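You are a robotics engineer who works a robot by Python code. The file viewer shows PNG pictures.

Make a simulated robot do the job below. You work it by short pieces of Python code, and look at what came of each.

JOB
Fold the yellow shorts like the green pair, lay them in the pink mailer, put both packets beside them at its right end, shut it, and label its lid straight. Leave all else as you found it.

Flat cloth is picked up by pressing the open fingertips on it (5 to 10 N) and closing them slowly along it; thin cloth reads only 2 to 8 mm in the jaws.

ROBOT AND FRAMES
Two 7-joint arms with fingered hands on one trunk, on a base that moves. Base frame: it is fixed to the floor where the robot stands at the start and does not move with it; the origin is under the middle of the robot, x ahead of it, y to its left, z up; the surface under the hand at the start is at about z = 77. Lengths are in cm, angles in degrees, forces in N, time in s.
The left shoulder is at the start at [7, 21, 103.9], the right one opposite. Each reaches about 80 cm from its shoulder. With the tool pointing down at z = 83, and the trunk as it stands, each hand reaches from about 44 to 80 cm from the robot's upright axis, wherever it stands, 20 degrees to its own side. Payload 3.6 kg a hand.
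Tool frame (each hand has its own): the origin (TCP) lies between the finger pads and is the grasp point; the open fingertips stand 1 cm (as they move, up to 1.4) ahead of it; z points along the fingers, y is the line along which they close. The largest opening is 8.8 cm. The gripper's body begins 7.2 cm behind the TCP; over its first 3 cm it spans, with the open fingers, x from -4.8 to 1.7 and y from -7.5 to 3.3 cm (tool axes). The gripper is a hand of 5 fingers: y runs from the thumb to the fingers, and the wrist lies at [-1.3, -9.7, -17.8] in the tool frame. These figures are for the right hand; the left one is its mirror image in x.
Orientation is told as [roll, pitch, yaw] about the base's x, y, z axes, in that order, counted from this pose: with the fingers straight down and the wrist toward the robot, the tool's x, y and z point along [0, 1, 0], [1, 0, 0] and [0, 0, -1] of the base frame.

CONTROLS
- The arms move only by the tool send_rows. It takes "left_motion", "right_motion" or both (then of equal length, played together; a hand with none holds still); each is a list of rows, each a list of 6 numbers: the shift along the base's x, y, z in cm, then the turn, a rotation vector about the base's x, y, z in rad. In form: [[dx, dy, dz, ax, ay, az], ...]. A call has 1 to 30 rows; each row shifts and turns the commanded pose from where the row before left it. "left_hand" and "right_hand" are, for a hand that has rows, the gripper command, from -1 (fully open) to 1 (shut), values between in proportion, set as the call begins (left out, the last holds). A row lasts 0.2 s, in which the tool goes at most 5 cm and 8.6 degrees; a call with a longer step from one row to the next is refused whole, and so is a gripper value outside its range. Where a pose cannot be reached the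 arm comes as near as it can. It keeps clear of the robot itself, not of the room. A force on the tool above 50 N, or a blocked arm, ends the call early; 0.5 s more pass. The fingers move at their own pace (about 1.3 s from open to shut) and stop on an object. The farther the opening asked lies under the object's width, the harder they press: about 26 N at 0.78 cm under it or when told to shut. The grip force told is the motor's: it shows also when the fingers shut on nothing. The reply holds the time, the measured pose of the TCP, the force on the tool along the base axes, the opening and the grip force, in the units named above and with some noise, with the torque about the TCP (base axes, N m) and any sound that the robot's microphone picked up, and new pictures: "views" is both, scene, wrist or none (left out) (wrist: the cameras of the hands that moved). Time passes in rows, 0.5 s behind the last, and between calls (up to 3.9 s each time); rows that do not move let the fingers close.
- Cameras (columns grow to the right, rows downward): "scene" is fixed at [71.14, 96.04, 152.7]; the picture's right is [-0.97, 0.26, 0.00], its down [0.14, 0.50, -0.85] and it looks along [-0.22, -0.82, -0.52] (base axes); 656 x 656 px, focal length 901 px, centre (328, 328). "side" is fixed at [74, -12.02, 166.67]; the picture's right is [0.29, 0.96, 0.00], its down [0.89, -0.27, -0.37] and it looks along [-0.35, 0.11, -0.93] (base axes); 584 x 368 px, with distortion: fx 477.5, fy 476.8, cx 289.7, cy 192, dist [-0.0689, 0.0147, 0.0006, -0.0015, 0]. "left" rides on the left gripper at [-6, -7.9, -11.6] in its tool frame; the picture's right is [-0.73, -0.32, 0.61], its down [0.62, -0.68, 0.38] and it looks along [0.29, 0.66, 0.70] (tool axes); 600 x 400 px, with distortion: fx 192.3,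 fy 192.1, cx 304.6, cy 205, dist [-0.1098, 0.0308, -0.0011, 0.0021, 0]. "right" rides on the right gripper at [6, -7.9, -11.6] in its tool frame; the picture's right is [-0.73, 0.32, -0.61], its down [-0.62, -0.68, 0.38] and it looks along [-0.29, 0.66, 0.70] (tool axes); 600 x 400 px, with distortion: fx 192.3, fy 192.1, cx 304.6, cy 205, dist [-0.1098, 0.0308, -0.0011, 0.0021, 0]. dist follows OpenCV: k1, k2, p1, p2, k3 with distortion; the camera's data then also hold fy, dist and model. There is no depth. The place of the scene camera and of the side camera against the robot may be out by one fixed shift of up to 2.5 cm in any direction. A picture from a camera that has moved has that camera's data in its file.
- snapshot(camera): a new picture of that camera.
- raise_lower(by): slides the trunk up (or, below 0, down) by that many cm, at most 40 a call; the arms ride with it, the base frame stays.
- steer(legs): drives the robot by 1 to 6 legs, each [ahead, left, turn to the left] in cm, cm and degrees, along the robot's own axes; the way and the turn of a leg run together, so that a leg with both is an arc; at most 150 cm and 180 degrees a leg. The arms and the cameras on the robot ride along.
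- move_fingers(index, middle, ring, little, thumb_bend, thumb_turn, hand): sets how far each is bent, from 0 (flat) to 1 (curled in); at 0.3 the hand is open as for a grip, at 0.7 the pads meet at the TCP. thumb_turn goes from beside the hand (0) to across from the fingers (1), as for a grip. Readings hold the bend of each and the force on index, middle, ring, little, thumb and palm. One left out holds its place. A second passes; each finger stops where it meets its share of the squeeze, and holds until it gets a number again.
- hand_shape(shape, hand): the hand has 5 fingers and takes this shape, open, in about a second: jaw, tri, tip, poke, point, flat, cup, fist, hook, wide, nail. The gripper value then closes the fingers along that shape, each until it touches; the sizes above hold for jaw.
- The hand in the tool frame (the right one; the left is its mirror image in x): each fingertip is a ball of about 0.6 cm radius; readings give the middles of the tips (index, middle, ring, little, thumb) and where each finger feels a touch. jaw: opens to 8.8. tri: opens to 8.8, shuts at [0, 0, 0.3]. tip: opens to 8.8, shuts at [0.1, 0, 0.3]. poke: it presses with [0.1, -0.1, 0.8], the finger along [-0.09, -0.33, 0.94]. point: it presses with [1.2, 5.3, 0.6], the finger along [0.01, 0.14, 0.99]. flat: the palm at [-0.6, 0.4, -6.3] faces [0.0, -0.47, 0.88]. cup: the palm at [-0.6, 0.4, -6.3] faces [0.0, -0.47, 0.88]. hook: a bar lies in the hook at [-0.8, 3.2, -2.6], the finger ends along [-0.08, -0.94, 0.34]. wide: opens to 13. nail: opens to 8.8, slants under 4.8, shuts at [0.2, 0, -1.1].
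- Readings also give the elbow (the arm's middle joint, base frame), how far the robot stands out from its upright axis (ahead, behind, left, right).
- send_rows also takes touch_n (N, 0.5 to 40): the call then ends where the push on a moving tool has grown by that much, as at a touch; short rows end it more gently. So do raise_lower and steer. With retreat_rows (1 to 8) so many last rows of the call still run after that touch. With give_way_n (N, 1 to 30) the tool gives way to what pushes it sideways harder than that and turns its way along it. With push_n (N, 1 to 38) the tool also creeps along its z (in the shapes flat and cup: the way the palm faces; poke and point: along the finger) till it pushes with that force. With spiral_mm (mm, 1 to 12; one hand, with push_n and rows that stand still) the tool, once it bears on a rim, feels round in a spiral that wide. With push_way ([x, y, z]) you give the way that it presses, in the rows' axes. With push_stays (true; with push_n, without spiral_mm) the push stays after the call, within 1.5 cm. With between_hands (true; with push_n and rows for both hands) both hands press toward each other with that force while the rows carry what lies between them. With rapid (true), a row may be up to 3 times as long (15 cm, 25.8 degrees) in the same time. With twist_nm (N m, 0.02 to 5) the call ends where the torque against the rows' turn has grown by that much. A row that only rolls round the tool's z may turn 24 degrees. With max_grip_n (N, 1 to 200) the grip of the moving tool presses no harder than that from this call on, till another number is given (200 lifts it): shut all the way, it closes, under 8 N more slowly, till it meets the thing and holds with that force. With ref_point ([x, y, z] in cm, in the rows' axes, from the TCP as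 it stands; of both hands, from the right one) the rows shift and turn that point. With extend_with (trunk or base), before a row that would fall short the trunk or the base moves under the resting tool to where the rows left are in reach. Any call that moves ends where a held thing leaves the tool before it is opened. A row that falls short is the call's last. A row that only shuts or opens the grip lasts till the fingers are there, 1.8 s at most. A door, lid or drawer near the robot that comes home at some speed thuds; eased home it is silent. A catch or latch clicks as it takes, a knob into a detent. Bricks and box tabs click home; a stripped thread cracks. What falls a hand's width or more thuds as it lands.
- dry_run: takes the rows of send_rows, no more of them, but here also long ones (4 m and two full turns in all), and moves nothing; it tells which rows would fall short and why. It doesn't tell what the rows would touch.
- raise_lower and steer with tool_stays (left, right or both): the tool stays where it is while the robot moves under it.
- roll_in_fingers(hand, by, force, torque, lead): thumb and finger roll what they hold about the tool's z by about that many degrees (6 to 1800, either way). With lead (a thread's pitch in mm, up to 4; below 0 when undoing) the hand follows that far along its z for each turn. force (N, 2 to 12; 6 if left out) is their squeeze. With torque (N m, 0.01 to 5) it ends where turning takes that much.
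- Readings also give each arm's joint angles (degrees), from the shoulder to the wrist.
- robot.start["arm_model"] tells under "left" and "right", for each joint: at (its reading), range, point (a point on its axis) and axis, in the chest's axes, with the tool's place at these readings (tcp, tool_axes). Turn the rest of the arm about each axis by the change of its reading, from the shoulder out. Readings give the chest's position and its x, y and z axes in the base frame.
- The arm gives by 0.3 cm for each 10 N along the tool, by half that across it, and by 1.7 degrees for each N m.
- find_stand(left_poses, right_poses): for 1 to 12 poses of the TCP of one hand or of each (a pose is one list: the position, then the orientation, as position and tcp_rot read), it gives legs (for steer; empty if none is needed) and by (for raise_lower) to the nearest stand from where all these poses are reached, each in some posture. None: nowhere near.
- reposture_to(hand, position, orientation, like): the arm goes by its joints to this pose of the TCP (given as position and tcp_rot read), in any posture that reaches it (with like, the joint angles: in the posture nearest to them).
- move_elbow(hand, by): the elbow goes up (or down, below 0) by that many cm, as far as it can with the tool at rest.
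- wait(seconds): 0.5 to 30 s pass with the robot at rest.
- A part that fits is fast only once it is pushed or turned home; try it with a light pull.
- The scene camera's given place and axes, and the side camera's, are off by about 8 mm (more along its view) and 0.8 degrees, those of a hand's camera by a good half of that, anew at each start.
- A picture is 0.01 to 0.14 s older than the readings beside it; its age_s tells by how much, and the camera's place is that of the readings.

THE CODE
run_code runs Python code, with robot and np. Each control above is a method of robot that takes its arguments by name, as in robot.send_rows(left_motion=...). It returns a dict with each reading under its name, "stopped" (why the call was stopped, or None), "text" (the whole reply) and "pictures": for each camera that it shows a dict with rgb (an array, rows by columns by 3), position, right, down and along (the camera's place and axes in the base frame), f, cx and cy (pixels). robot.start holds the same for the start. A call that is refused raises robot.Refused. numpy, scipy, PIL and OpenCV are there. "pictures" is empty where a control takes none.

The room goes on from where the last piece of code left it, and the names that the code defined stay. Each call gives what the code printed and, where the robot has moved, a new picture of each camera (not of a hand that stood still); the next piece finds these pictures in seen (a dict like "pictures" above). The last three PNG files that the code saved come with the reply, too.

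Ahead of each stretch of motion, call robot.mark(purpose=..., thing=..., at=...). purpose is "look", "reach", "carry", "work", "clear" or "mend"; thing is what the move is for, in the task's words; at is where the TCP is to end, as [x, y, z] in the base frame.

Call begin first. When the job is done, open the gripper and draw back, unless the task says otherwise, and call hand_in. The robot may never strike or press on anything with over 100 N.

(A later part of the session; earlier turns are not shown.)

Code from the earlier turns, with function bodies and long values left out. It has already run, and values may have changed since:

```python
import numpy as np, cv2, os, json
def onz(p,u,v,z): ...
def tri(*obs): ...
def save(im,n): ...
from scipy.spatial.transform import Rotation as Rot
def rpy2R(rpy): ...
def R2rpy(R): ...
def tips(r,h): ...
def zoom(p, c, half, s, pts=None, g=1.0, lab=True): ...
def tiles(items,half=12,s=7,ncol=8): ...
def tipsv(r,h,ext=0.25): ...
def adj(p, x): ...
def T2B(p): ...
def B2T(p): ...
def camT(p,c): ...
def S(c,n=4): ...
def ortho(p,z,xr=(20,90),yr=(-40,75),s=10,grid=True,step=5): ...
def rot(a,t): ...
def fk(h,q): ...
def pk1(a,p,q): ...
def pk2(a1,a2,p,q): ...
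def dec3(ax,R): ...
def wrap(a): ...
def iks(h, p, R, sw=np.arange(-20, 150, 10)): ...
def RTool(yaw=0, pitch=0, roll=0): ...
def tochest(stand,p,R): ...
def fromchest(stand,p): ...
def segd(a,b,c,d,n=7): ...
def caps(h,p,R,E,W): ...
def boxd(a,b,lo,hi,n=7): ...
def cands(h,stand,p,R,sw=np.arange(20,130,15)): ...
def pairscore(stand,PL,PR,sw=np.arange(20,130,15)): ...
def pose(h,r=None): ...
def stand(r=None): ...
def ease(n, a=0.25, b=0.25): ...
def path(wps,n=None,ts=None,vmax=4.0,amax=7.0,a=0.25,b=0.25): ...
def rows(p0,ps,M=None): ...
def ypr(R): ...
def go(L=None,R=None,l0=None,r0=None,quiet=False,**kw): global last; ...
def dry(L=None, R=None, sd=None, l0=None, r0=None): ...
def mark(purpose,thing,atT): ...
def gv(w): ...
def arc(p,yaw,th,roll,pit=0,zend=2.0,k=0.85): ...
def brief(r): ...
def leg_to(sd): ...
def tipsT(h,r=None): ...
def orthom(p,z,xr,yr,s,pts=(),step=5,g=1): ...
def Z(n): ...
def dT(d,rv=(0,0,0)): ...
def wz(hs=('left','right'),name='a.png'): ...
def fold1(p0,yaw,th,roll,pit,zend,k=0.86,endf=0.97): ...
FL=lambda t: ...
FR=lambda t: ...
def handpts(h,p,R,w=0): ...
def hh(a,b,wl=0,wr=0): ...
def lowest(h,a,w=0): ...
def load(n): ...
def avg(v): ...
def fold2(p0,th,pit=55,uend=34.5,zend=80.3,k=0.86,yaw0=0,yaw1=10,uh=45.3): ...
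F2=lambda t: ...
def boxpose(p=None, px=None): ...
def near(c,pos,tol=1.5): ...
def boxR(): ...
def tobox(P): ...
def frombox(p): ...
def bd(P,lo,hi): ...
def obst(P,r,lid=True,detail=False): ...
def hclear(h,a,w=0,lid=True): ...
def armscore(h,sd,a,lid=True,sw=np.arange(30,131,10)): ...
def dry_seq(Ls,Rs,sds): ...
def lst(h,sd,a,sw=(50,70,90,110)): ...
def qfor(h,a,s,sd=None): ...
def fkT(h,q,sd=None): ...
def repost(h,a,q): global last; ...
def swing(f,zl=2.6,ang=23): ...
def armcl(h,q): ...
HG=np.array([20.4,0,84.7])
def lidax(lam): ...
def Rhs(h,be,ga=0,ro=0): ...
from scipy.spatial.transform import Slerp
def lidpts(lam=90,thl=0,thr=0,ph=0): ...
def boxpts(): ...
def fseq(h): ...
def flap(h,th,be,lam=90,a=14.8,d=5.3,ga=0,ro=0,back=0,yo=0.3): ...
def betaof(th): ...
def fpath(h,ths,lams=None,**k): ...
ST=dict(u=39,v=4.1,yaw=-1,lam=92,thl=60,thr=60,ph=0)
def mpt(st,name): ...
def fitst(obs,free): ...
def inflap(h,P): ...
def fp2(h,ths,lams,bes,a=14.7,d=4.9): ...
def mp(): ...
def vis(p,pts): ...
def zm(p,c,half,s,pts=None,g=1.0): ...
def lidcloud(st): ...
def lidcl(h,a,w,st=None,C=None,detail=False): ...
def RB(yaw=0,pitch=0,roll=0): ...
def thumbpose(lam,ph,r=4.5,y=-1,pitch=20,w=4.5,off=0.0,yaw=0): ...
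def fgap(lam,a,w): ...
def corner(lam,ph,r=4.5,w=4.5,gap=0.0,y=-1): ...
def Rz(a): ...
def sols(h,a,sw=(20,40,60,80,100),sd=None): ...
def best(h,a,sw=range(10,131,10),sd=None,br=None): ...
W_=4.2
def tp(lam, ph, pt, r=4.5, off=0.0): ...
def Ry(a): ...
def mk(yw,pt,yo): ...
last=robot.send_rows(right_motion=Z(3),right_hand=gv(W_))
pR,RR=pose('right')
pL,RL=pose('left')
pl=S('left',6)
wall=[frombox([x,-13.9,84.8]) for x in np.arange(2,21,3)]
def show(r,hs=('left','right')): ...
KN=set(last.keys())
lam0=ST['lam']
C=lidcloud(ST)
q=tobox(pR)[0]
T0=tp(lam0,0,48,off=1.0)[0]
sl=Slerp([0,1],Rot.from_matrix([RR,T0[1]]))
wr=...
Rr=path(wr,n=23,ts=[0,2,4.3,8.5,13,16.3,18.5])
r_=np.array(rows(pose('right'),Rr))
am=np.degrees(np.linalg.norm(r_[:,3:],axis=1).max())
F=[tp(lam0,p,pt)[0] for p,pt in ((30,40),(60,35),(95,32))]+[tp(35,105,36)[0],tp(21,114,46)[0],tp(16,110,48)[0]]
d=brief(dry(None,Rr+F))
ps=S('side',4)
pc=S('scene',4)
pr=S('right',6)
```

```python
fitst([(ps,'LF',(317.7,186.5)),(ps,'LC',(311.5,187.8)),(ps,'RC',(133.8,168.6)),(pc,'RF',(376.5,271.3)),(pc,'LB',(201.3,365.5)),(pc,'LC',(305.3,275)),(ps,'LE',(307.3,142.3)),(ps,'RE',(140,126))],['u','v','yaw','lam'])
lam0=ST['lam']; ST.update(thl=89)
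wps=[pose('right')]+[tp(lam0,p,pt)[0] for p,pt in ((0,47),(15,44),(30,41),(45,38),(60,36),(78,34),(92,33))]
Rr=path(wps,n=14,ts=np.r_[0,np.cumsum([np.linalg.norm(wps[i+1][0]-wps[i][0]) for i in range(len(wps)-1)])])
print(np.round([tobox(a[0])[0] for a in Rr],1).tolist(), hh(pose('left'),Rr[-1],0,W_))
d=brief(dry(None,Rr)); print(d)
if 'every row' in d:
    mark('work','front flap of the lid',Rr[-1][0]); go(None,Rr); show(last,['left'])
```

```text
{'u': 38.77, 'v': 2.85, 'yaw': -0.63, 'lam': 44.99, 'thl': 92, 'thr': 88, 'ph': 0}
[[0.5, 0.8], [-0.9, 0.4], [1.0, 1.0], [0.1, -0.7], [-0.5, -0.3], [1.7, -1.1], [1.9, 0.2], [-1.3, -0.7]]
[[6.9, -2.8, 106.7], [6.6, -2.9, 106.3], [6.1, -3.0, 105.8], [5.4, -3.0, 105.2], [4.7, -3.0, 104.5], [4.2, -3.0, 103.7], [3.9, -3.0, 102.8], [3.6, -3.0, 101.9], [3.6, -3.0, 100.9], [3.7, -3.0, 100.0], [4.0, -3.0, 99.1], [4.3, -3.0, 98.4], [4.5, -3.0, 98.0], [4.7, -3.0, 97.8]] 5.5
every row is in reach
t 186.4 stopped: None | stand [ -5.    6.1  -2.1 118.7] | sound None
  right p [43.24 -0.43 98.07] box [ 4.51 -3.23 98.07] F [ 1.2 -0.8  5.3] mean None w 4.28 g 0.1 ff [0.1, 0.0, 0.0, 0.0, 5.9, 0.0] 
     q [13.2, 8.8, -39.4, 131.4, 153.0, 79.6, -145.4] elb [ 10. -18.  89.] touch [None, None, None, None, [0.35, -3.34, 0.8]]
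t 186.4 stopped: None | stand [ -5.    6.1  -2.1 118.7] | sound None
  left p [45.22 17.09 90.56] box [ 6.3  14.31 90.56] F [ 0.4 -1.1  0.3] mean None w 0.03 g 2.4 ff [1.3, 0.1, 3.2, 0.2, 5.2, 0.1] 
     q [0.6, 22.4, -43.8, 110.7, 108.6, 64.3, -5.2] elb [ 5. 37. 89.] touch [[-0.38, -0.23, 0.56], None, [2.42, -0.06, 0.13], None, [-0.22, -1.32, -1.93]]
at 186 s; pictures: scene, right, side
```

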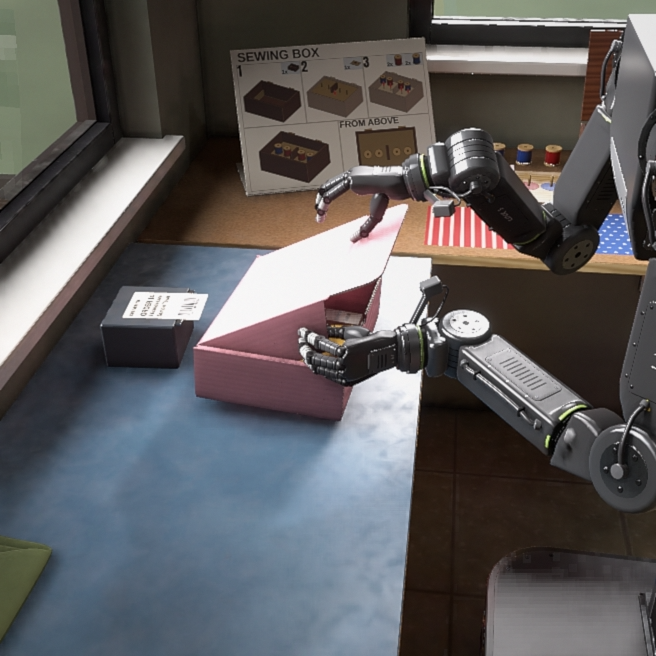

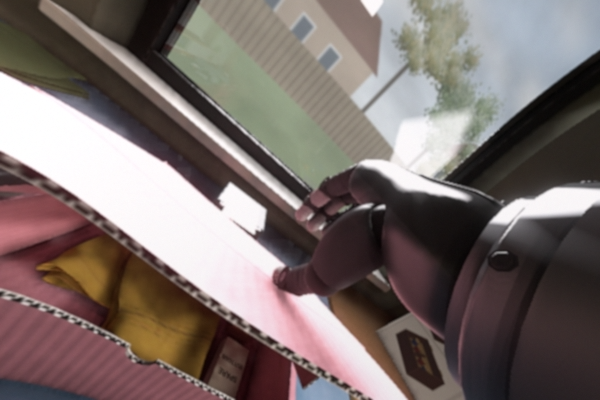

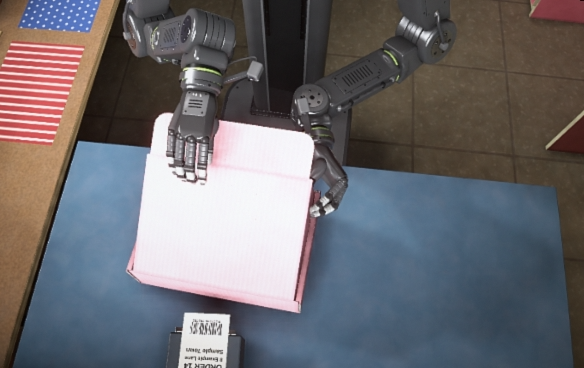

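```python
ps=S('side',4); pc=S('scene',4); pr=S('right',4); pl=S('left',4)
save(zm(pc,(305,305),(125,125),4,pts=boxpts()+list(tipsT('right')),g=1.0),'b.png')
save(zm(ps,(235,215),(125,110),4,pts=boxpts()),'c.png')
save(np.vstack([cv2.resize(pl['rgb'],None,fx=1.5,fy=1.5),cv2.resize(pr['rgb'],None,fx=1.5,fy=1.5)]),'a.png')
```

```text
at 186 s; pictures: b.png, c.png, a.png
```

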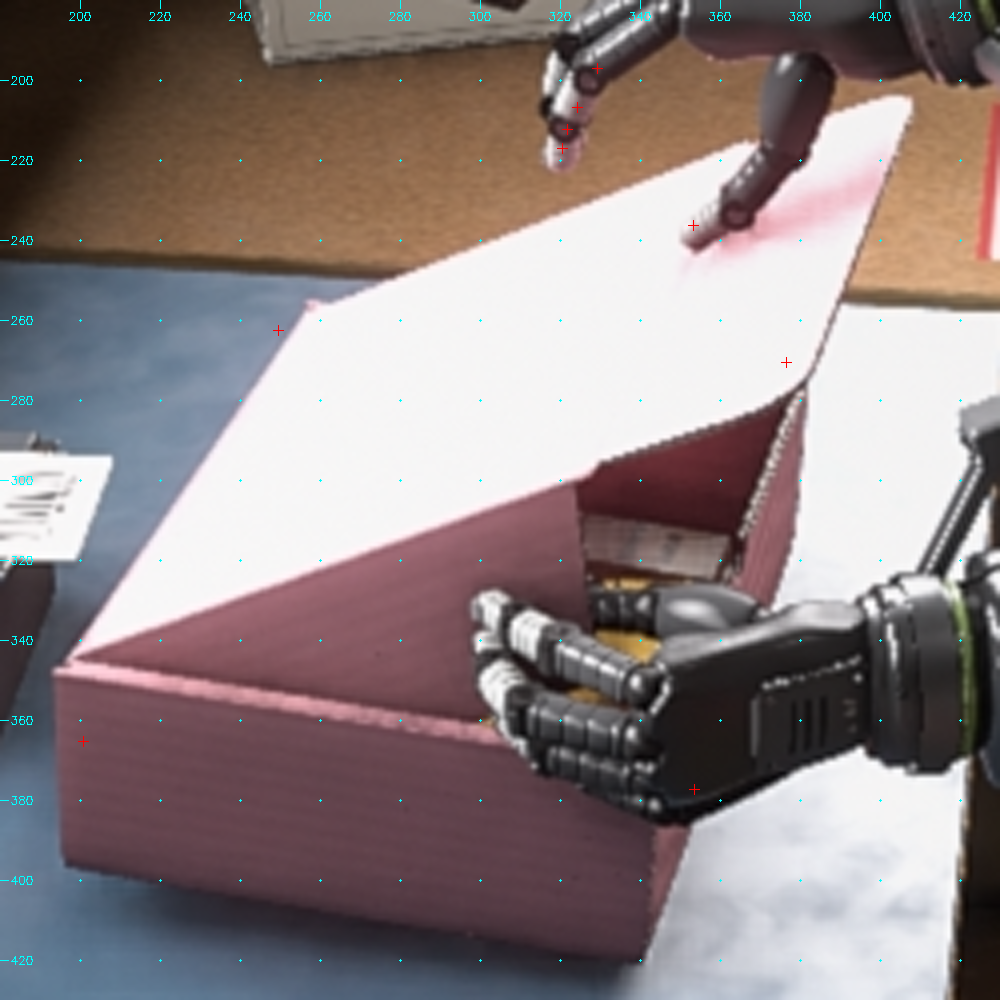

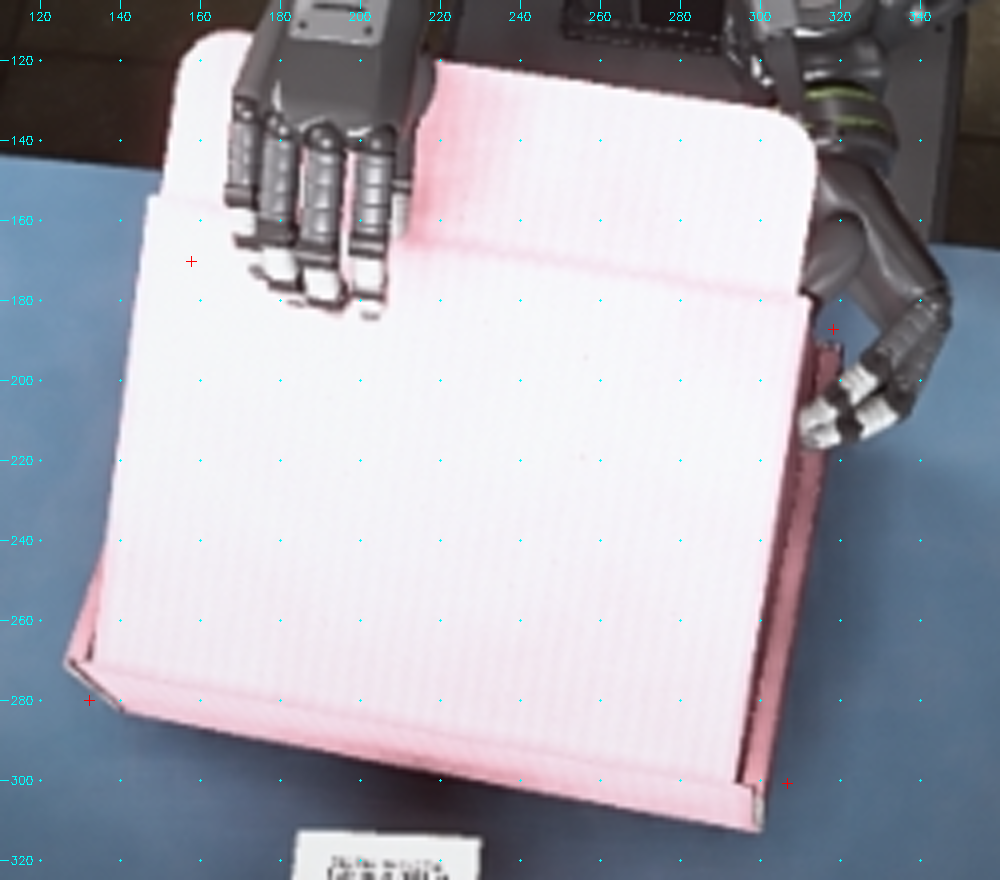

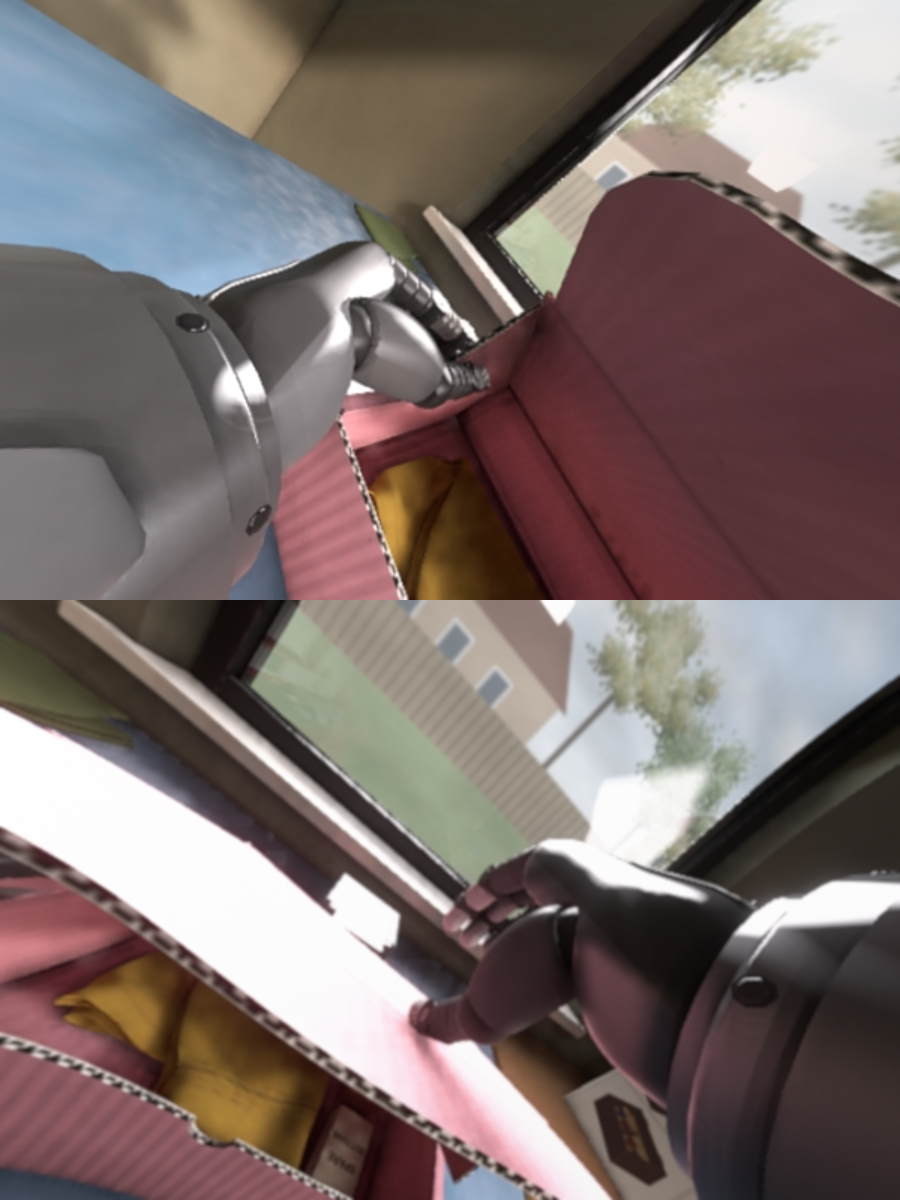

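```python
_mpt=mpt
def boxM(st):
    R_=Rot.from_euler('z',st['yaw'],degrees=True).as_matrix()@Rot.from_euler('y',-st.get('tilt',0),degrees=True).as_matrix()
    return R_,np.array([st['u'],st['v'],76.9])
def b2t(st,p):
    R_,o=boxM(st); return (np.array(p,float)-[0,0,76.9])@R_.T+o
def t2b(st,p):
    R_,o=boxM(st); return (np.array(p,float)-o)@R_+[0,0,76.9]
def mpt(st,name): return b2t(st,_mpt(dict(st,u=0,v=0,yaw=0),name))
ST.update(tilt=8,lam=33,ph=4)
fitst([(ps,'LF',(320.5,191)),(ps,'LC',(312.5,179.5)),(ps,'RC',(147,154)),(ps,'LB',(301,304)),(ps,'RB',(126,271)),(ps,'LBb',(300,312.5)),(ps,'RBb',(140,282)),(pc,'LB',(193.5,348.5)),(pc,'LBb',(196,396)),(pc,'LFb',(340.5,420.5)),(pc,'RB',(257,256)),(pc,'LC',(328,298)),(pc,'RF',(381,277)),(ps,'LE',(310,135)),(ps,'RE',(160,114)),(pc,'RE',(406,205)),(pc,'LE',(379,278))],['u','v','yaw','lam','tilt','ph'])
def model(st):
    ea,en=lidax(st['lam']); P=[]
    for s,k in ((1,'thl'),(-1,'thr')):
        t=np.radians(st[k]); dd=np.array([0,s*np.cos(t),0])+np.sin(t)*en
        P+=[HG+a*ea+[0,s*13.6,0]+d*dd for a,d in ((6.5,5.7),(10,6.7),(16.9,7))]
        P+=[np.array([x,s*13.9,84.8]) for x in (0.3,5,10)]
    return [b2t(st,p) for p in P]
pr=S('right',8)
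save(zm(pr,(290,360),(70,45),9,pts=model(ST),g=1.3),'a.png')
ea,en=lidax(ST['lam']); t_=t2b(ST,tipsT('right')[4])-HG; print('thumb a,n',t_@ea,t_@en)
print(last['left_torque'],last['right_torque'])
```

```text
{'u': 39.42, 'v': 3.09, 'yaw': -4.17, 'lam': 32.71, 'thl': 89, 'thr': 88, 'ph': 7.18, 'tilt': 4.08}
[[-1.5, 1.6], [-0.7, 1.4], [0.5, 0.1], [-0.8, 0.3], [-0.8, 1.2], [-1.4, 1.5], [-2.0, 2.4], [1.8, 3.0], [0.2, 2.6], [1.0, 4.6], [-0.9, -3.8], [-0.6, -0.4], [0.7, -5.0], [3.5, 0.8], [0.1, -2.0], [1.9, -4.8], [1.8, 3.1]]
thumb a,n 20.523090662383588 -0.35400277084752346
[0.06, -0.11, 0.07] [0.07, 0.09, 0.02]
at 186 s; pictures: a.png
```

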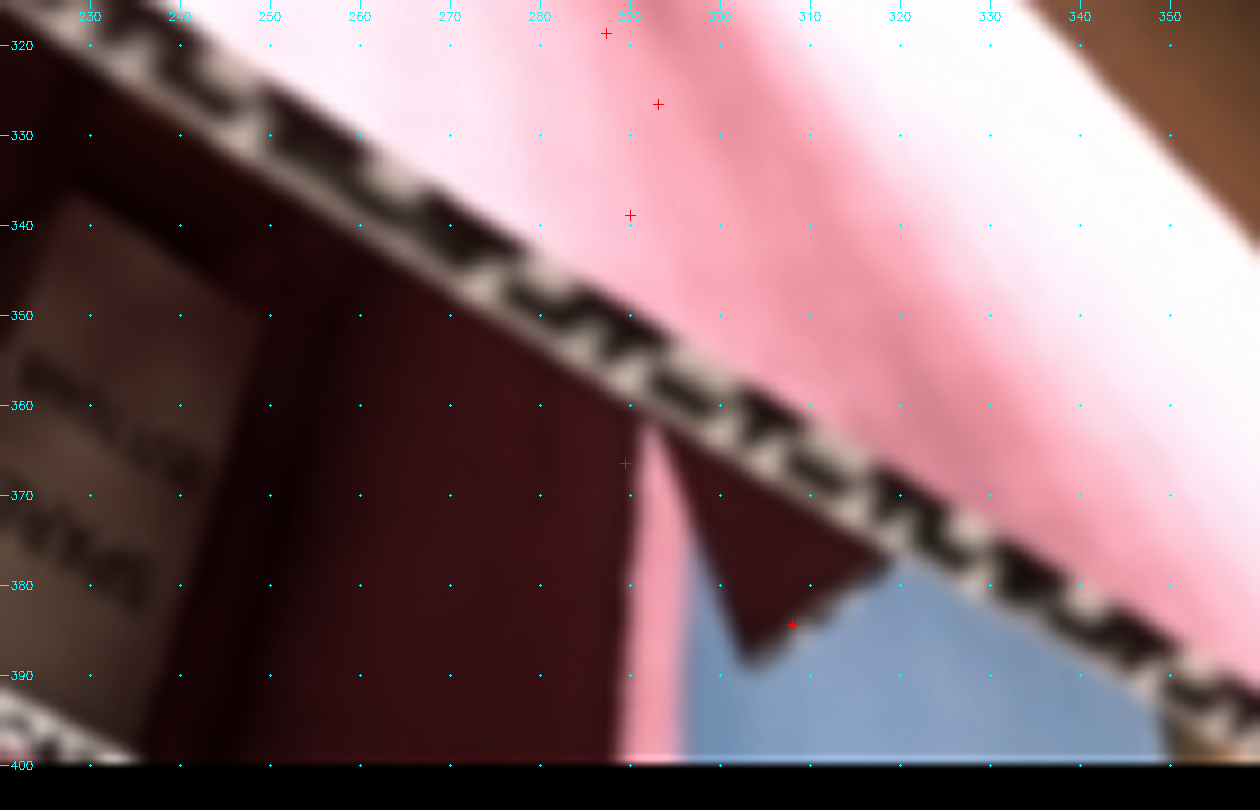

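```python
def boxM(st):
    R_=Rot.from_euler('z',st['yaw'],degrees=True).as_matrix()@Rot.from_euler('x',st.get('roll',0),degrees=True).as_matrix()@Rot.from_euler('y',-st.get('tilt',0),degrees=True).as_matrix()
    return R_,np.array([st['u'],st['v'],76.9+st.get('dz',0)])
ST.update(roll=0,dz=0)
obs=[(ps,'LF',(320.5,191)),(ps,'LC',(312.5,179.5)),(ps,'RC',(147,154)),(ps,'LB',(301,304)),(ps,'RB',(126,271)),(ps,'LBb',(300,312.5)),(ps,'RBb',(140,282)),(pc,'LB',(193.5,348.5)),(pc,'LBb',(196,396)),(pc,'LFb',(340.5,420.5)),(pc,'RB',(257,256)),(pc,'LC',(328,298)),(pc,'RF',(381,277)),(ps,'LE',(310,135)),(ps,'RE',(160,114)),(pc,'RE',(406,205)),(pc,'LE',(379,278)),(pr,'RT',(303,389))]
fitst(obs,['u','v','yaw','lam','tilt','ph','roll','dz','thr'])
for n in ('LFb','RFb','LBb','RBb'): print(n,np.round(mpt(ST,n),2))
ea,en=lidax(ST['lam']); t_=t2b(ST,tipsT('right')[4])-HG; print('thumb a,n',t_@ea,t_@en)
print(np.round(t2b(ST,tipsT('left')),2))
P,r_=handpts('left',*pose('left'),0); Q=t2b(ST,P); w=14.9
print(np.round(np.minimum(bd(Q,[0,w-1,77],[20.6,w,84.8]),bd(Q,[0,-w,77],[0.35,w,84.8]))-r_,1))
save(zm(pr,(290,360),(70,45),9,pts=model(ST),g=1.3),'a.png')
pl=S('left',6); save(zm(pl,(290,270),(90,70),6,pts=model(ST),g=1.2),'b.png')
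```

```text
{'u': 39.32, 'v': 3.57, 'yaw': -4.61, 'lam': 30.48, 'thl': 89, 'thr': 85.79, 'ph': 3.74, 'tilt': 2.88, 'roll': 2.16, 'dz': 0.3}
[[-0.4, 0.7], [-2.1, 0.9], [1.2, 1.3], [-1.0, 0.9], [0.6, 1.7], [0.2, 1.5], [1.0, 2.2], [0.3, 0.1], [-0.7, 1.2], [0.5, 1.6], [-0.4, 0.1], [-0.1, -1.7], [1.0, -3.0], [1.7, 0.1], [-0.4, -0.8], [2.7, -1.4], [1.5, -0.2], [-0.5, 1.1]]
LFb [40.52 18.41 77.76]
RFb [ 38.12 -11.27  76.64]
LBb [61.02 16.72 78.8 ]
RBb [ 58.63 -12.96  77.67]
thumb a,n 20.650489423909416 -0.9320520866314366
[[ 5.78 14.56 89.97]
 [ 5.73 14.7  88.62]
 [ 5.42 14.48 87.04]
 [ 4.26 14.6  85.88]
 [ 5.38 13.31 89.49]]
[ 4.6  4.8  5.4  5.6  5.8  3.   3.4  4.1  4.3  4.6  1.5  2.1  3.1  3.3
  3.6  0.2  1.4  2.7  2.9  3.1  4.   4.1  3.9  3.9  4.5  4.8  6.   3.4
  3.8  5.2  2.5  3.1  4.6  5.7 10.4 12.3 11.6]
at 186 s; pictures: a.png, b.png
```

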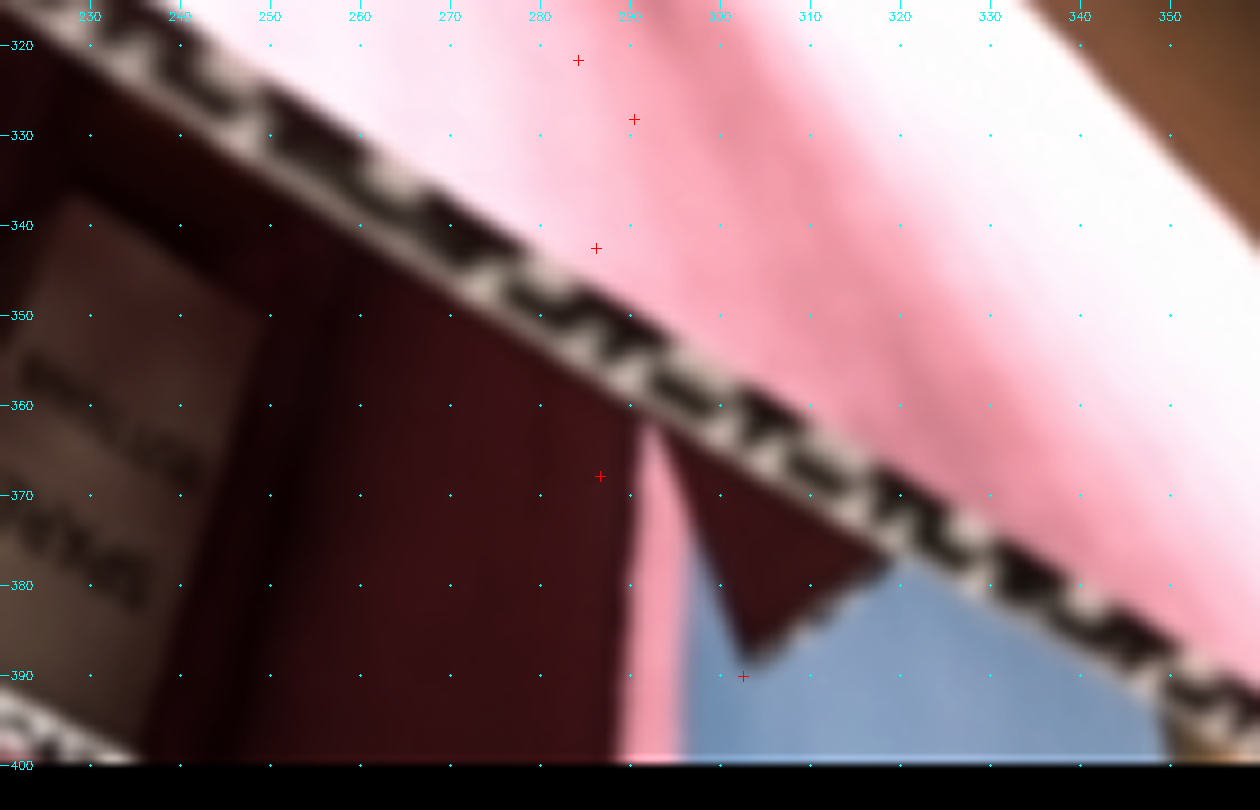

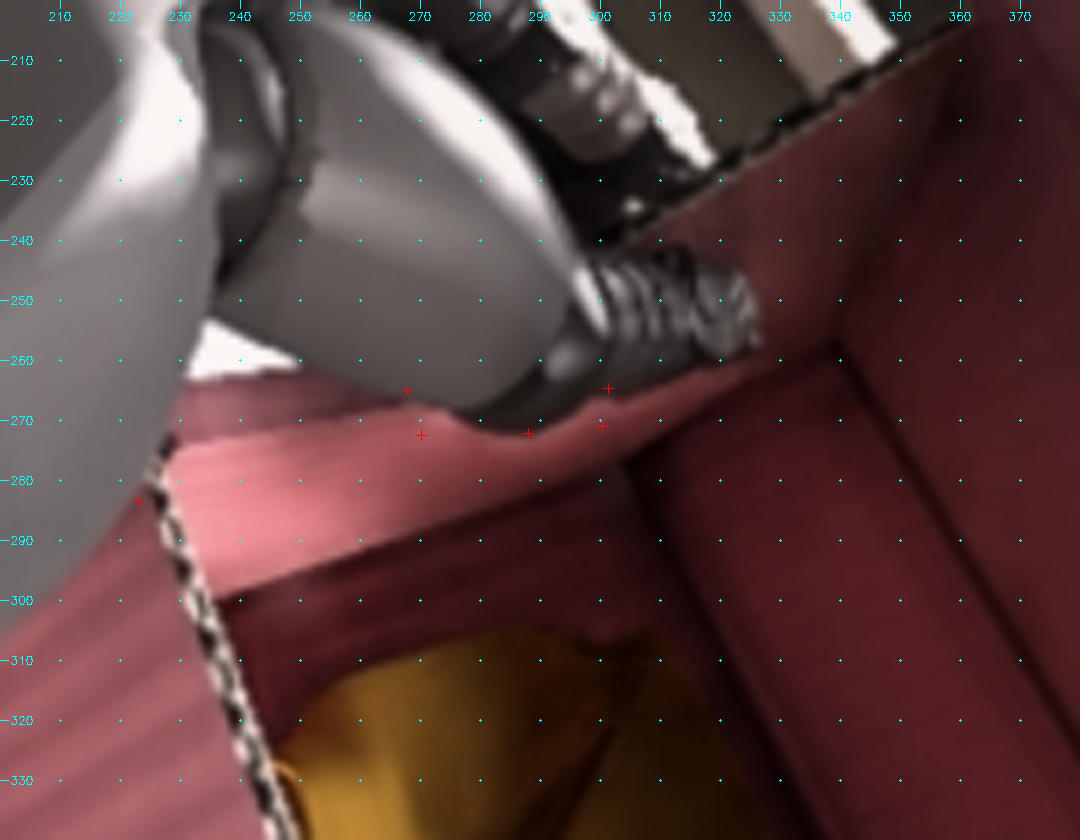

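```python
pL,RL=pose('left')
mark('mend','mailer',pL+[0.6,0.4,-1.1])
go([(pL+np.array([0.6,0.4,-1.1])*s,RL) for s in (0.15,0.45,0.8,1.0)],None); show(last,['right'])
last=robot.send_rows(left_motion=Z(3),left_hand=gv(2.6)); show(last)
```

```text
t 187.8 stopped: None | stand [ -5.    6.1  -2.1 118.8] | sound None
  left p [45.58 17.44 89.49] box [ 5.12 14.33 89.49] F [-0.5  0.1 -0.3] mean None w 0.1 g 3.0 ff [1.7, 0.0, 1.6, 0.0, 4.1, 0.0] 
     q [0.8, 22.5, -43.6, 108.4, 108.0, 63.3, -2.8] elb [ 5. 37. 90.] touch [[-0.54, -0.27, 0.44], None, [2.32, -0.18, 0.09], None, [-0.01, -0.57, 0.13]]
t 187.8 stopped: None | stand [ -5.    6.1  -2.1 118.8] | sound None
  right p [43.25 -0.38 97.86] box [ 4.23 -3.62 97.86] F [2.2 0.  1.4] mean None w 4.34 g 0.2 ff [0.0, 0.0, 0.1, 0.0, 1.9, 0.0] 
     q [13.0, 8.9, -39.5, 131.1, 152.8, 79.1, -145.0] elb [ 10. -19.  89.] touch [None, None, None, None, [0.33, -3.42, 0.82]]
t 189.5 stopped: None | stand [ -5.    6.1  -2.1 118.8] | sound None
  left p [45.58 17.43 89.51] box [ 5.13 14.32 89.51] F [ 1. -0.  0.] mean [-0.  -0.3 -0.4] w 2.59 g 0.2 ff [0.0, 0.1, 0.0, 0.0, 0.1, 0.0] 
     q [0.8, 22.6, -43.5, 108.5, 108.1, 63.2, -2.8] elb [ 5. 37. 90.] touch None
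  right p [43.24 -0.41 97.83] box [ 4.22 -3.65 97.83] F [0.2 0.2 1. ] mean [0.8 0.  1.1] w 4.26 g 0.0 ff [0.0, 0.0, 0.0, 0.0, 0.7, 0.0] 
     q [13.0, 8.9, -39.5, 131.1, 152.8, 79.1, -145.1] elb [ 10. -19.  89.] touch [None, None, None, None, [0.36, -3.45, 0.47]]
at 190 s; pictures: scene, left, side
```

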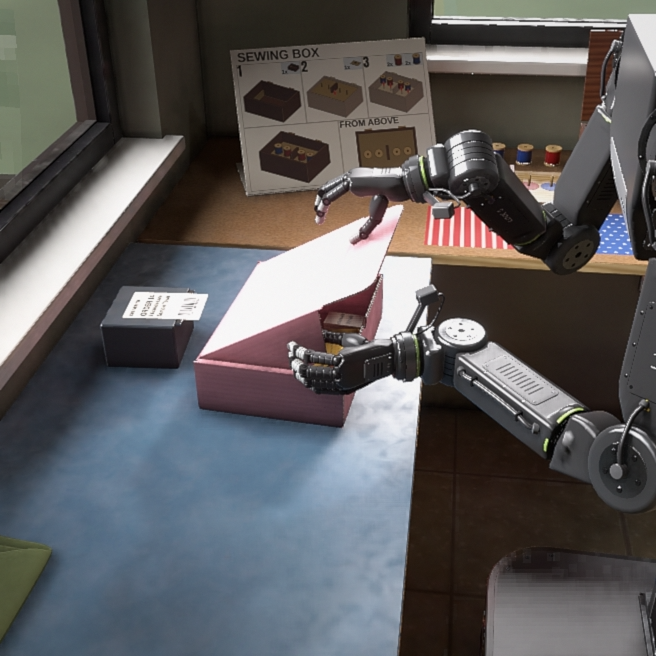

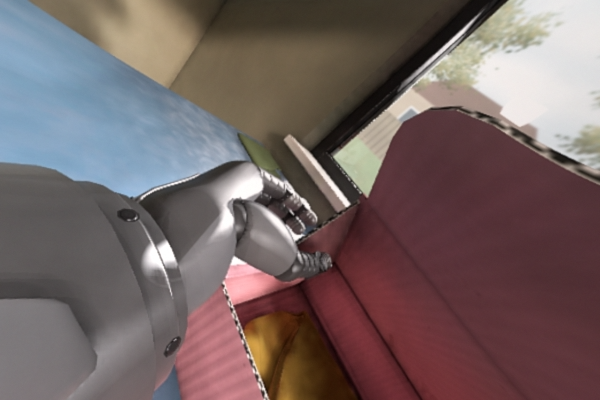

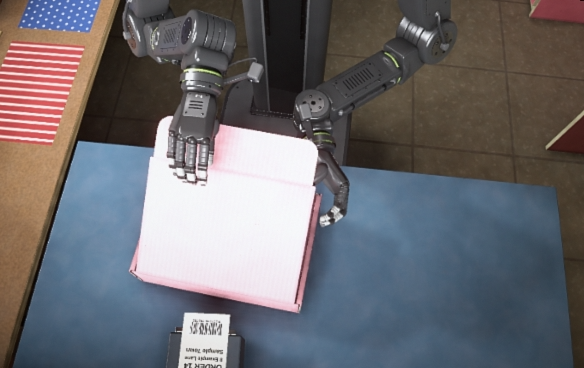

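```python
ps=S('side',4); pc=S('scene',4)
ST.update(tilt=0,roll=0,dz=0,yaw=-5.5,lam=32,u=39.4,v=3.6,thl=87,thr=86)
def mpp(): return [mpt(ST,s+k) for s in 'LR' for k in ('F','B','Fb','Bb','C','T','E')]
save(zm(pc,(305,310),(125,125),4,pts=mpp()),'b.png')
save(zm(ps,(235,215),(125,110),4,pts=mpp()),'c.png')
```

```text
at 190 s; pictures: b.png, c.png
```

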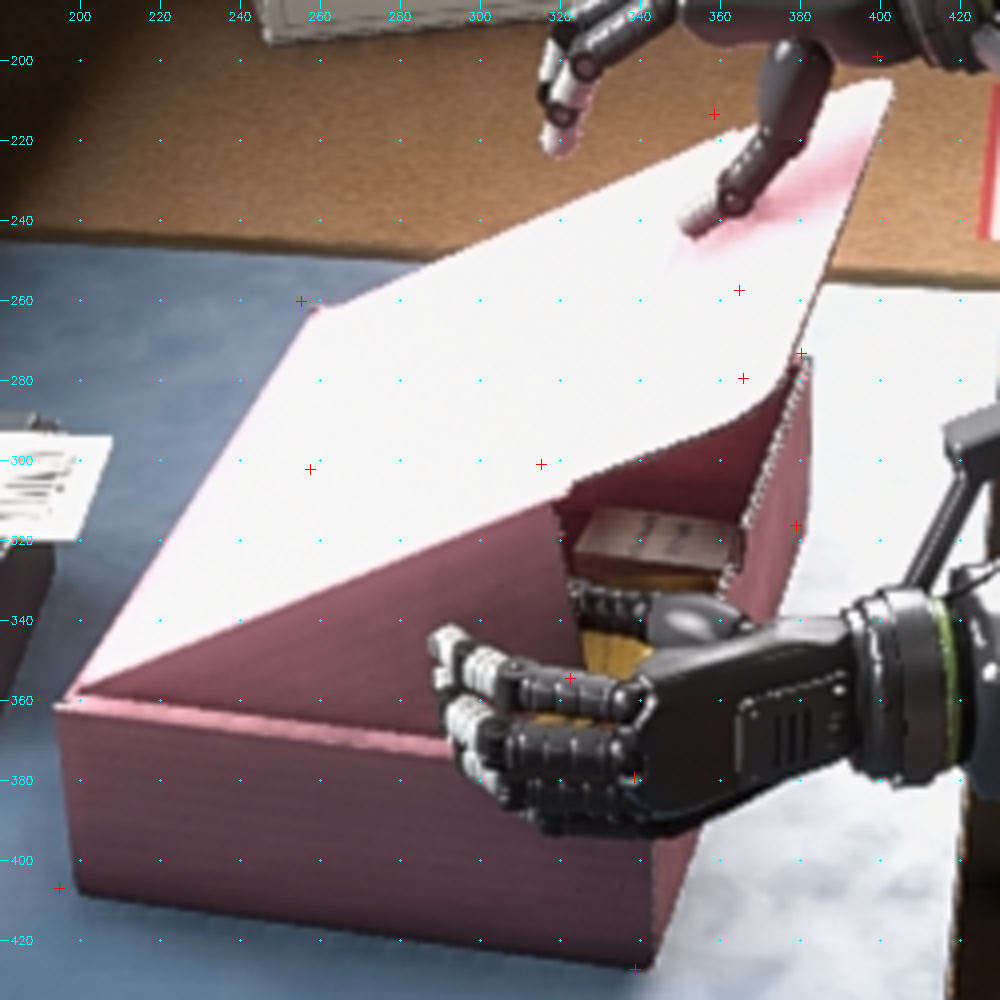

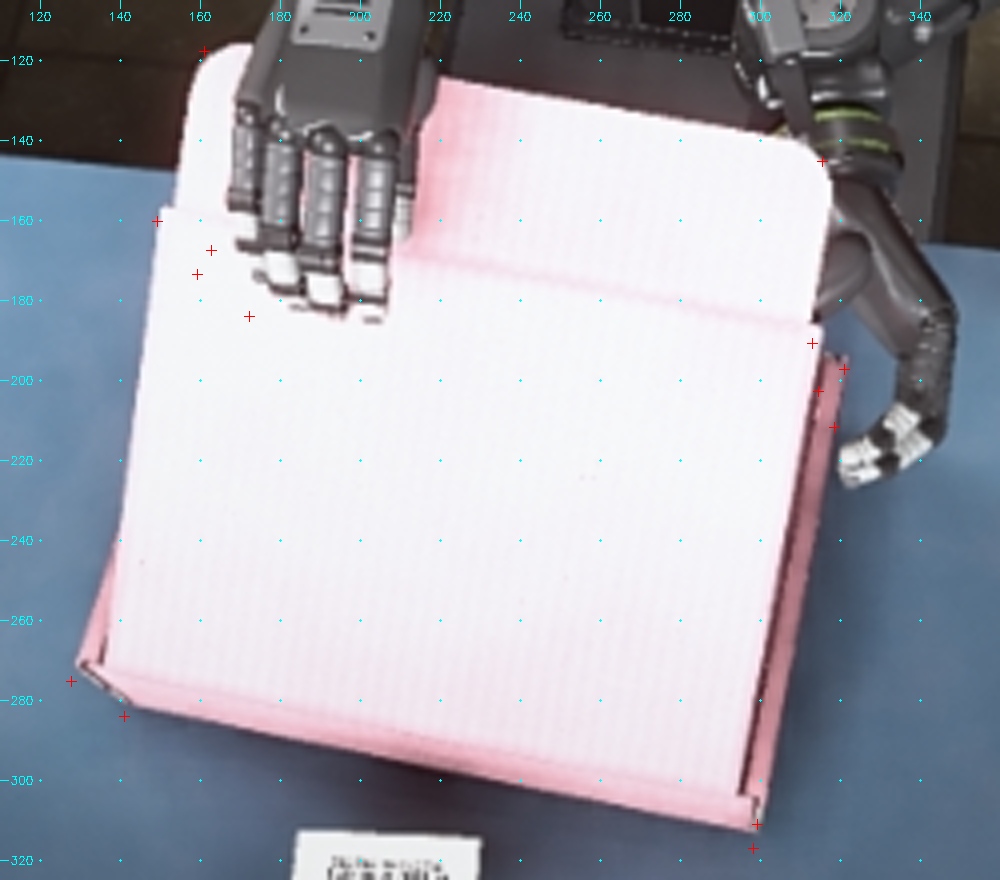

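```python
obs=[(ps,'LF',(321.5,194)),(ps,'LC',(315.5,186.5)),(ps,'RC',(150.5,157)),(pc,'LFb',(343,427)),(pc,'LC',(322,307)),(pc,'RF',(382.5,274.5)),(ps,'LE',(315.5,142.5)),(ps,'RE',(163.5,117)),(pc,'RE',(402,201)),(pc,'LE',(371,286)),(pc,'LB',(193.5,361.5)),(pc,'LBb',(199,408.5)),(ps,'LB',(300,304)),(ps,'RB',(128.5,271.5))]
fitst(obs,['u','v','yaw','lam','ph'])
print('back corners',np.round(tobox([onz(ps,300.3,304.5,84.8),onz(ps,128.5,271.5,84.8),onz(pc,193.5,361.5,84.8),onz(pc,199,408.5,76.9),onz(ps,299.5,313,76.9),onz(ps,143,282,76.9)]),2).tolist())
pL,RL=pose('left'); q=tobox(pL)[0]; print(q); C=lidcloud(ST)
def backstop(y=7,z=83.0,yaw=-60,pitch=-5,gap=0.0):
    R_=RB(yaw,pitch)
    for x in np.arange(24,19,-0.05):
        P,r_=handpts('left',frombox([x,y,z]),R_,0); t=np.linspace(0,1,6)[:,None]
        Q=np.concatenate([P[i]+t*(P[i+1]-P[i]) for i in (0,1,20,21)]); rq=np.concatenate([r_[i]+t[:,0]*(r_[i+1]-r_[i]) for i in (0,1,20,21)])
        if (bd(tobox(Q),[19.9,-14.9,77],[20.35,14.9,84.9])-rq).min()<gap: break
    return frombox([x,y,z]),R_
for yw,pt in ((-45,0),(-60,0),(-60,-10),(-75,0),(-75,10)):
    B_=backstop(7,83,yw,pt); print(yw,pt,np.round(B_[0],1),lidcl('left',B_,0,C=C,detail=True),obst(*handpts('left',*B_,0),lid=False,detail=True),best('left',B_,br=-1,sw=range(0,131,10)),hh(B_,pose('right'),0,5.4))
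```

```text
{'u': 38.91, 'v': 3.66, 'yaw': -5.12, 'lam': 29.95, 'thl': 87, 'thr': 86, 'ph': 0.24, 'tilt': 0, 'roll': 0, 'dz': 0}
[[0.2, 0.3], [-1.4, 0.3], [1.4, 0.7], [-0.1, 0.8], [0.7, -0.9], [0.1, -0.9], [0.8, -0.6], [-0.6, -1.5], [1.8, 1.2], [1.6, -2.6], [0.0, -0.5], [-0.6, -0.4], [0.9, 3.6], [0.8, 1.7]]
back corners [[20.11, 14.72, 84.8], [20.35, -15.13, 84.8], [20.56, 15.01, 84.8], [20.48, 14.97, 76.9], [20.46, 14.83, 76.9], [20.55, -14.8, 76.9]]
[ 5.4144667  14.31027965 89.51      ]
-45 0 [62.4  8.6 83. ] {'panel': -0.0, 'tuck': 7.1, 'thl': 3.5, 'thr': 17.7, 'back': -0.1} {'front': 13.7, 'back': -0.1, 'lw': 4.0, 'rw': 18.0, 'disp': 0.0, 'label': 0.8, 'sill': 15.7} (34, 90, [72, 11, -93, 38, 102, -39, -30]) 10.0
-60 0 [61.9  8.6 83. ] {'panel': -0.1, 'tuck': 7.4, 'thl': 3.1, 'thr': 17.1, 'back': -0.2} {'front': 13.9, 'back': -0.2, 'lw': 3.5, 'rw': 17.4, 'disp': -0.0, 'label': 1.0, 'sill': 16.3} (17, 0, [63, -6, -3, 19, 34, -64, -67]) 12.4
-60 -10 [61.6  8.7 83. ] {'panel': -0.2, 'tuck': 8.3, 'thl': 3.9, 'thr': 16.6, 'back': -0.3} {'front': 15.4, 'back': -0.3, 'lw': 4.3, 'rw': 16.9, 'disp': -0.1, 'label': 0.9, 'sill': 16.3} None 10.7
-75 0 [61.3  8.7 83. ] {'panel': -0.2, 'tuck': 8.2, 'thl': 2.9, 'thr': 16.8, 'back': -0.2} {'front': 14.6, 'back': -0.2, 'lw': 3.2, 'rw': 17.2, 'disp': 0.1, 'label': 1.1, 'sill': 17.4} None 14.9
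-75 10 [61.5  8.7 83. ] {'panel': 0.1, 'tuck': 8.2, 'thl': 2.1, 'thr': 17.5, 'back': -0.0} {'front': 13.4, 'back': -0.0, 'lw': 2.4, 'rw': 17.9, 'disp': 0.1, 'label': 1.4, 'sill': 17.3} None 16.9
at 190 s; pictures: none, as the robot has not moved
```

```python
def backstop(y=7,z=83.0,yaw=-60,pitch=-5,gap=0.0,w=0):
    R_=RB(yaw,pitch)
    for x in np.arange(26,19,-0.05):
        P,r_=handpts('left',frombox([x,y,z]),R_,w); t=np.linspace(0,1,6)[:,None]
        Q=np.concatenate([P[i]+t*(P[i+1]-P[i]) for i in (0,1,20,21)]); rq=np.concatenate([r_[i]+t[:,0]*(r_[i+1]-r_[i]) for i in (0,1,20,21)])
        dd=bd(tobox(Q),[19.9,-14.9,77],[20.45,14.9,84.9])-rq
        if dd.min()<gap: break
    return (frombox([x,y,z]),R_),np.round(tobox(Q[dd.argmin()])[0],1)
for w,y,yw,pt in ((0,9.5,-40,5),(0,9.5,-45,10),(0,9.5,-55,12),(2.6,10,-45,10),(2.6,10,-55,12)):
    B_,c_=backstop(y,83.3,yw,pt,w=w); o=obst(*handpts('left',*B_,w),lid=False,detail=True); print(w,y,yw,pt,np.round(B_[0],1),c_,lidcl('left',B_,w,C=C,detail=True)['panel'],o['disp'],o['label'],best('left',B_,br=-1,sw=range(30,131,10)))
W_=5.4
for y in (-3,0,2):
  for yw in (3,8):
    Fs=[thumbpose(30,ph,r,y,pt,W_,yaw=yw) for ph,r,pt in ((0,6.4,42),(30,6.2,42),(60,5.9,41),(90,5.6,40),(112,5.3,40))]+[thumbpose(21,114,5.3,y,45,W_,yaw=yw),thumbpose(16,108,5.3,y,47,W_,yaw=yw)]
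    print(y,yw,[best('right',a,br=1,sw=(10,20))[0] for a in Fs],brief(dry(None,Fs))[:120])
```

```text
0 9.5 -40 5 [63.  11.  83.3] [21.3 11.2 85.2] 0.1 1.5 3.4 (41, 90, [71, 18, -92, 48, 97, -32, -22])
0 9.5 -45 10 [63.1 11.  83.3] [21.3 11.7 85.4] 0.3 1.7 3.5 (42, 90, [70, 19, -91, 46, 111, -30, -40])
0 9.5 -55 12 [62.8 11.1 83.3] [21.3 12.1 85.3] 0.3 1.9 3.6 (35, 70, [63, 15, -70, 37, 107, -44, -61])
2.6 10 -45 10 [63.8 11.5 83.3] [21.3 12.8 85.2] 0.3 0.9 3.2 (40, 80, [67, 18, -81, 42, 104, -34, -42])
2.6 10 -55 12 [63.4 11.5 83.3] [21.4 13.3 85.1] 0.3 1.4 3.2 (30, 50, [60, 11, -49, 32, 90, -50, -63])
-3 3 [5, 7, 12, 17, 21, 26, 28] every row is in reach
-3 8 [4, 6, 10, 16, 19, 24, 27] every row is in reach
0 3 [3, 6, 10, 14, 17, 24, 26] right hand would fall short: row 7 (row 7: the arm would meet the other arm; short by 0.3 cm and 0.0 degrees; the last p
0 8 [7, 10, 14, 19, 23, 28, 30] every row is in reach
2 3 [1, 4, 8, 12, 16, 22, 23] right hand would fall short: row 7 (row 7: the arm would meet the other arm; short by 1.9 cm and 2.0 degrees; the last p
2 8 [6, 9, 13, 18, 21, 28, 30] right hand would fall short: row 7 (row 7: the arm would meet the other arm; short by 1.2 cm and 2.0 degrees; the last p
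at 190 s; pictures: scene, side
```

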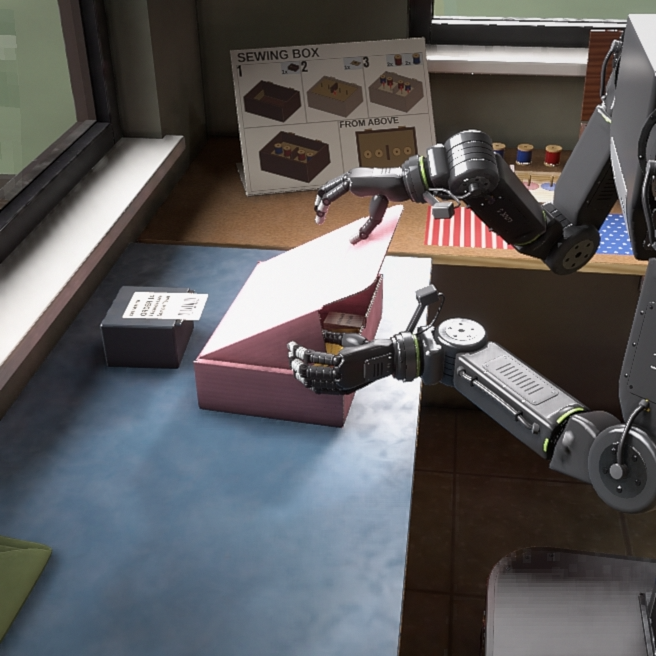

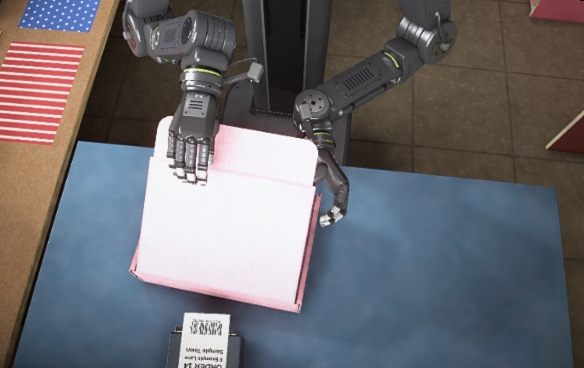

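```python
B_,c_=backstop(9,83.3,-45,8,gap=-0.1); print(B_[0],c_)
def Hb(be): return boxR()@Rhs('left',be)
s2=Slerp([0,1],Rot.from_matrix([Hb(25),B_[1]])); qb=tobox(B_[0])[0]
w1=[(pL,RL),(frombox([1.6,14.7,90.0]),RL),(frombox([0.3,19.5,90.6]),Hb(63))]
L1=path(w1,n=7,ts=[0,2,4.4],b=0.15)
w2=[w1[-1],(frombox([4.5,24,91]),Hb(42)),(frombox([12,24,91]),s2(0.1).as_matrix()),(frombox([21,17.5,89.5]),s2(0.65).as_matrix()),(frombox([qb[0]+0.8,10.3,86.8]),B_[1]),(frombox([qb[0]+0.5,9.1,83.8]),B_[1]),B_]
L2=path(w2,n=22,ts=[0,3,6.3,12,16,17.6,18.3],a=0.12)
print([lidcl('left',a,2.6,C=C) for a in L1]); print([lidcl('left',a,0.5,C=C) for a in L2]); print(min(hh(a,pose('right'),2,4.2) for a in L1+L2))
r_=np.array(rows(pose('left'),L1+L2)); am=np.degrees(np.linalg.norm(r_[:,3:],axis=1).max()); print(am,np.linalg.norm(r_[:,:3],axis=1).max())
print(brief(dry(L1+L2,None)))
for a in (L1+L2)[6::2]: print([ (s,np.round(q_).astype(int).tolist()) for s,mg,q_,E,W in iks('left',*tochest(stand(),*a),[30,60]) if q_[1]<115 and abs(q_[2])<150 and q_[4]>0])
```

```text
[62.82060919 10.55367594 83.3       ] [21.1 11.1 85.5]
[(0.7, 'thl'), (0.7, 'thl'), (0.9, 'thl'), (1.1, 'thl'), (1.5, 'thl'), (2.9, 'thl'), (4.0, 'thl')]
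[(5.1, 'thl'), (6.3, 'thl'), (7.8, 'thl'), (8.5, 'thl'), (8.8, 'thl'), (8.9, 'thl'), (9.0, 'thl'), (8.9, 'thl'), (8.4, 'thl'), (7.6, 'thl'), (6.7, 'thl'), (5.7, 'thl'), (4.5, 'back'), (3.4, 'back'), (2.9, 'back'), (2.8, 'back'), (2.6, 'back'), (1.8, 'back'), (0.7, 'panel'), (0.3, 'panel'), (0.0, 'back'), (-0.1, 'panel')]
6.7
11.827334209161517 2.40703830862445
every row is in reach
[(30, [-20, 27, -23, 120, 106, 39, -1]), (60, [-1, 48, -51, 120, 113, 64, 10])]
[(30, [-22, 22, -8, 118, 114, 17, -6]), (60, [-13, 45, -31, 118, 110, 41, 14])]
[(30, [-16, 19, 4, 110, 89, -12, 21]), (60, [-13, 43, -16, 110, 92, 13, 34])]
[(30, [-2, 22, 4, 96, 102, -29, 7]), (60, [1, 44, -19, 96, 166, -12, -39])]
[(30, [13, 25, 0, 80, 105, -44, -3]), (60, [18, 44, -27, 80, 144, -27, -22])]
[(30, [26, 26, -7, 69, 99, -52, -14]), (60, [34, 41, -37, 69, 131, -37, -24])]
[(30, [37, 24, -15, 62, 87, -56, -23]), (60, [45, 37, -45, 62, 116, -40, -27])]
[(30, [45, 19, -21, 58, 75, -58, -29]), (60, [54, 31, -51, 58, 100, -43, -28])]
[(30, [52, 12, -27, 52, 60, -60, -37]), (60, [61, 22, -57, 52, 84, -47, -31])]
[(30, [53, 8, -30, 47, 56, -57, -40]), (60, [61, 16, -60, 47, 80, -46, -34])]
[(30, [52, 7, -31, 45, 56, -54, -42]), (60, [60, 15, -60, 45, 80, -43, -36])]
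[(30, [51, 8, -31, 46, 56, -54, -41]), (60, [59, 16, -60, 46, 79, -43, -35])]
at 190 s; pictures: scene, side
```

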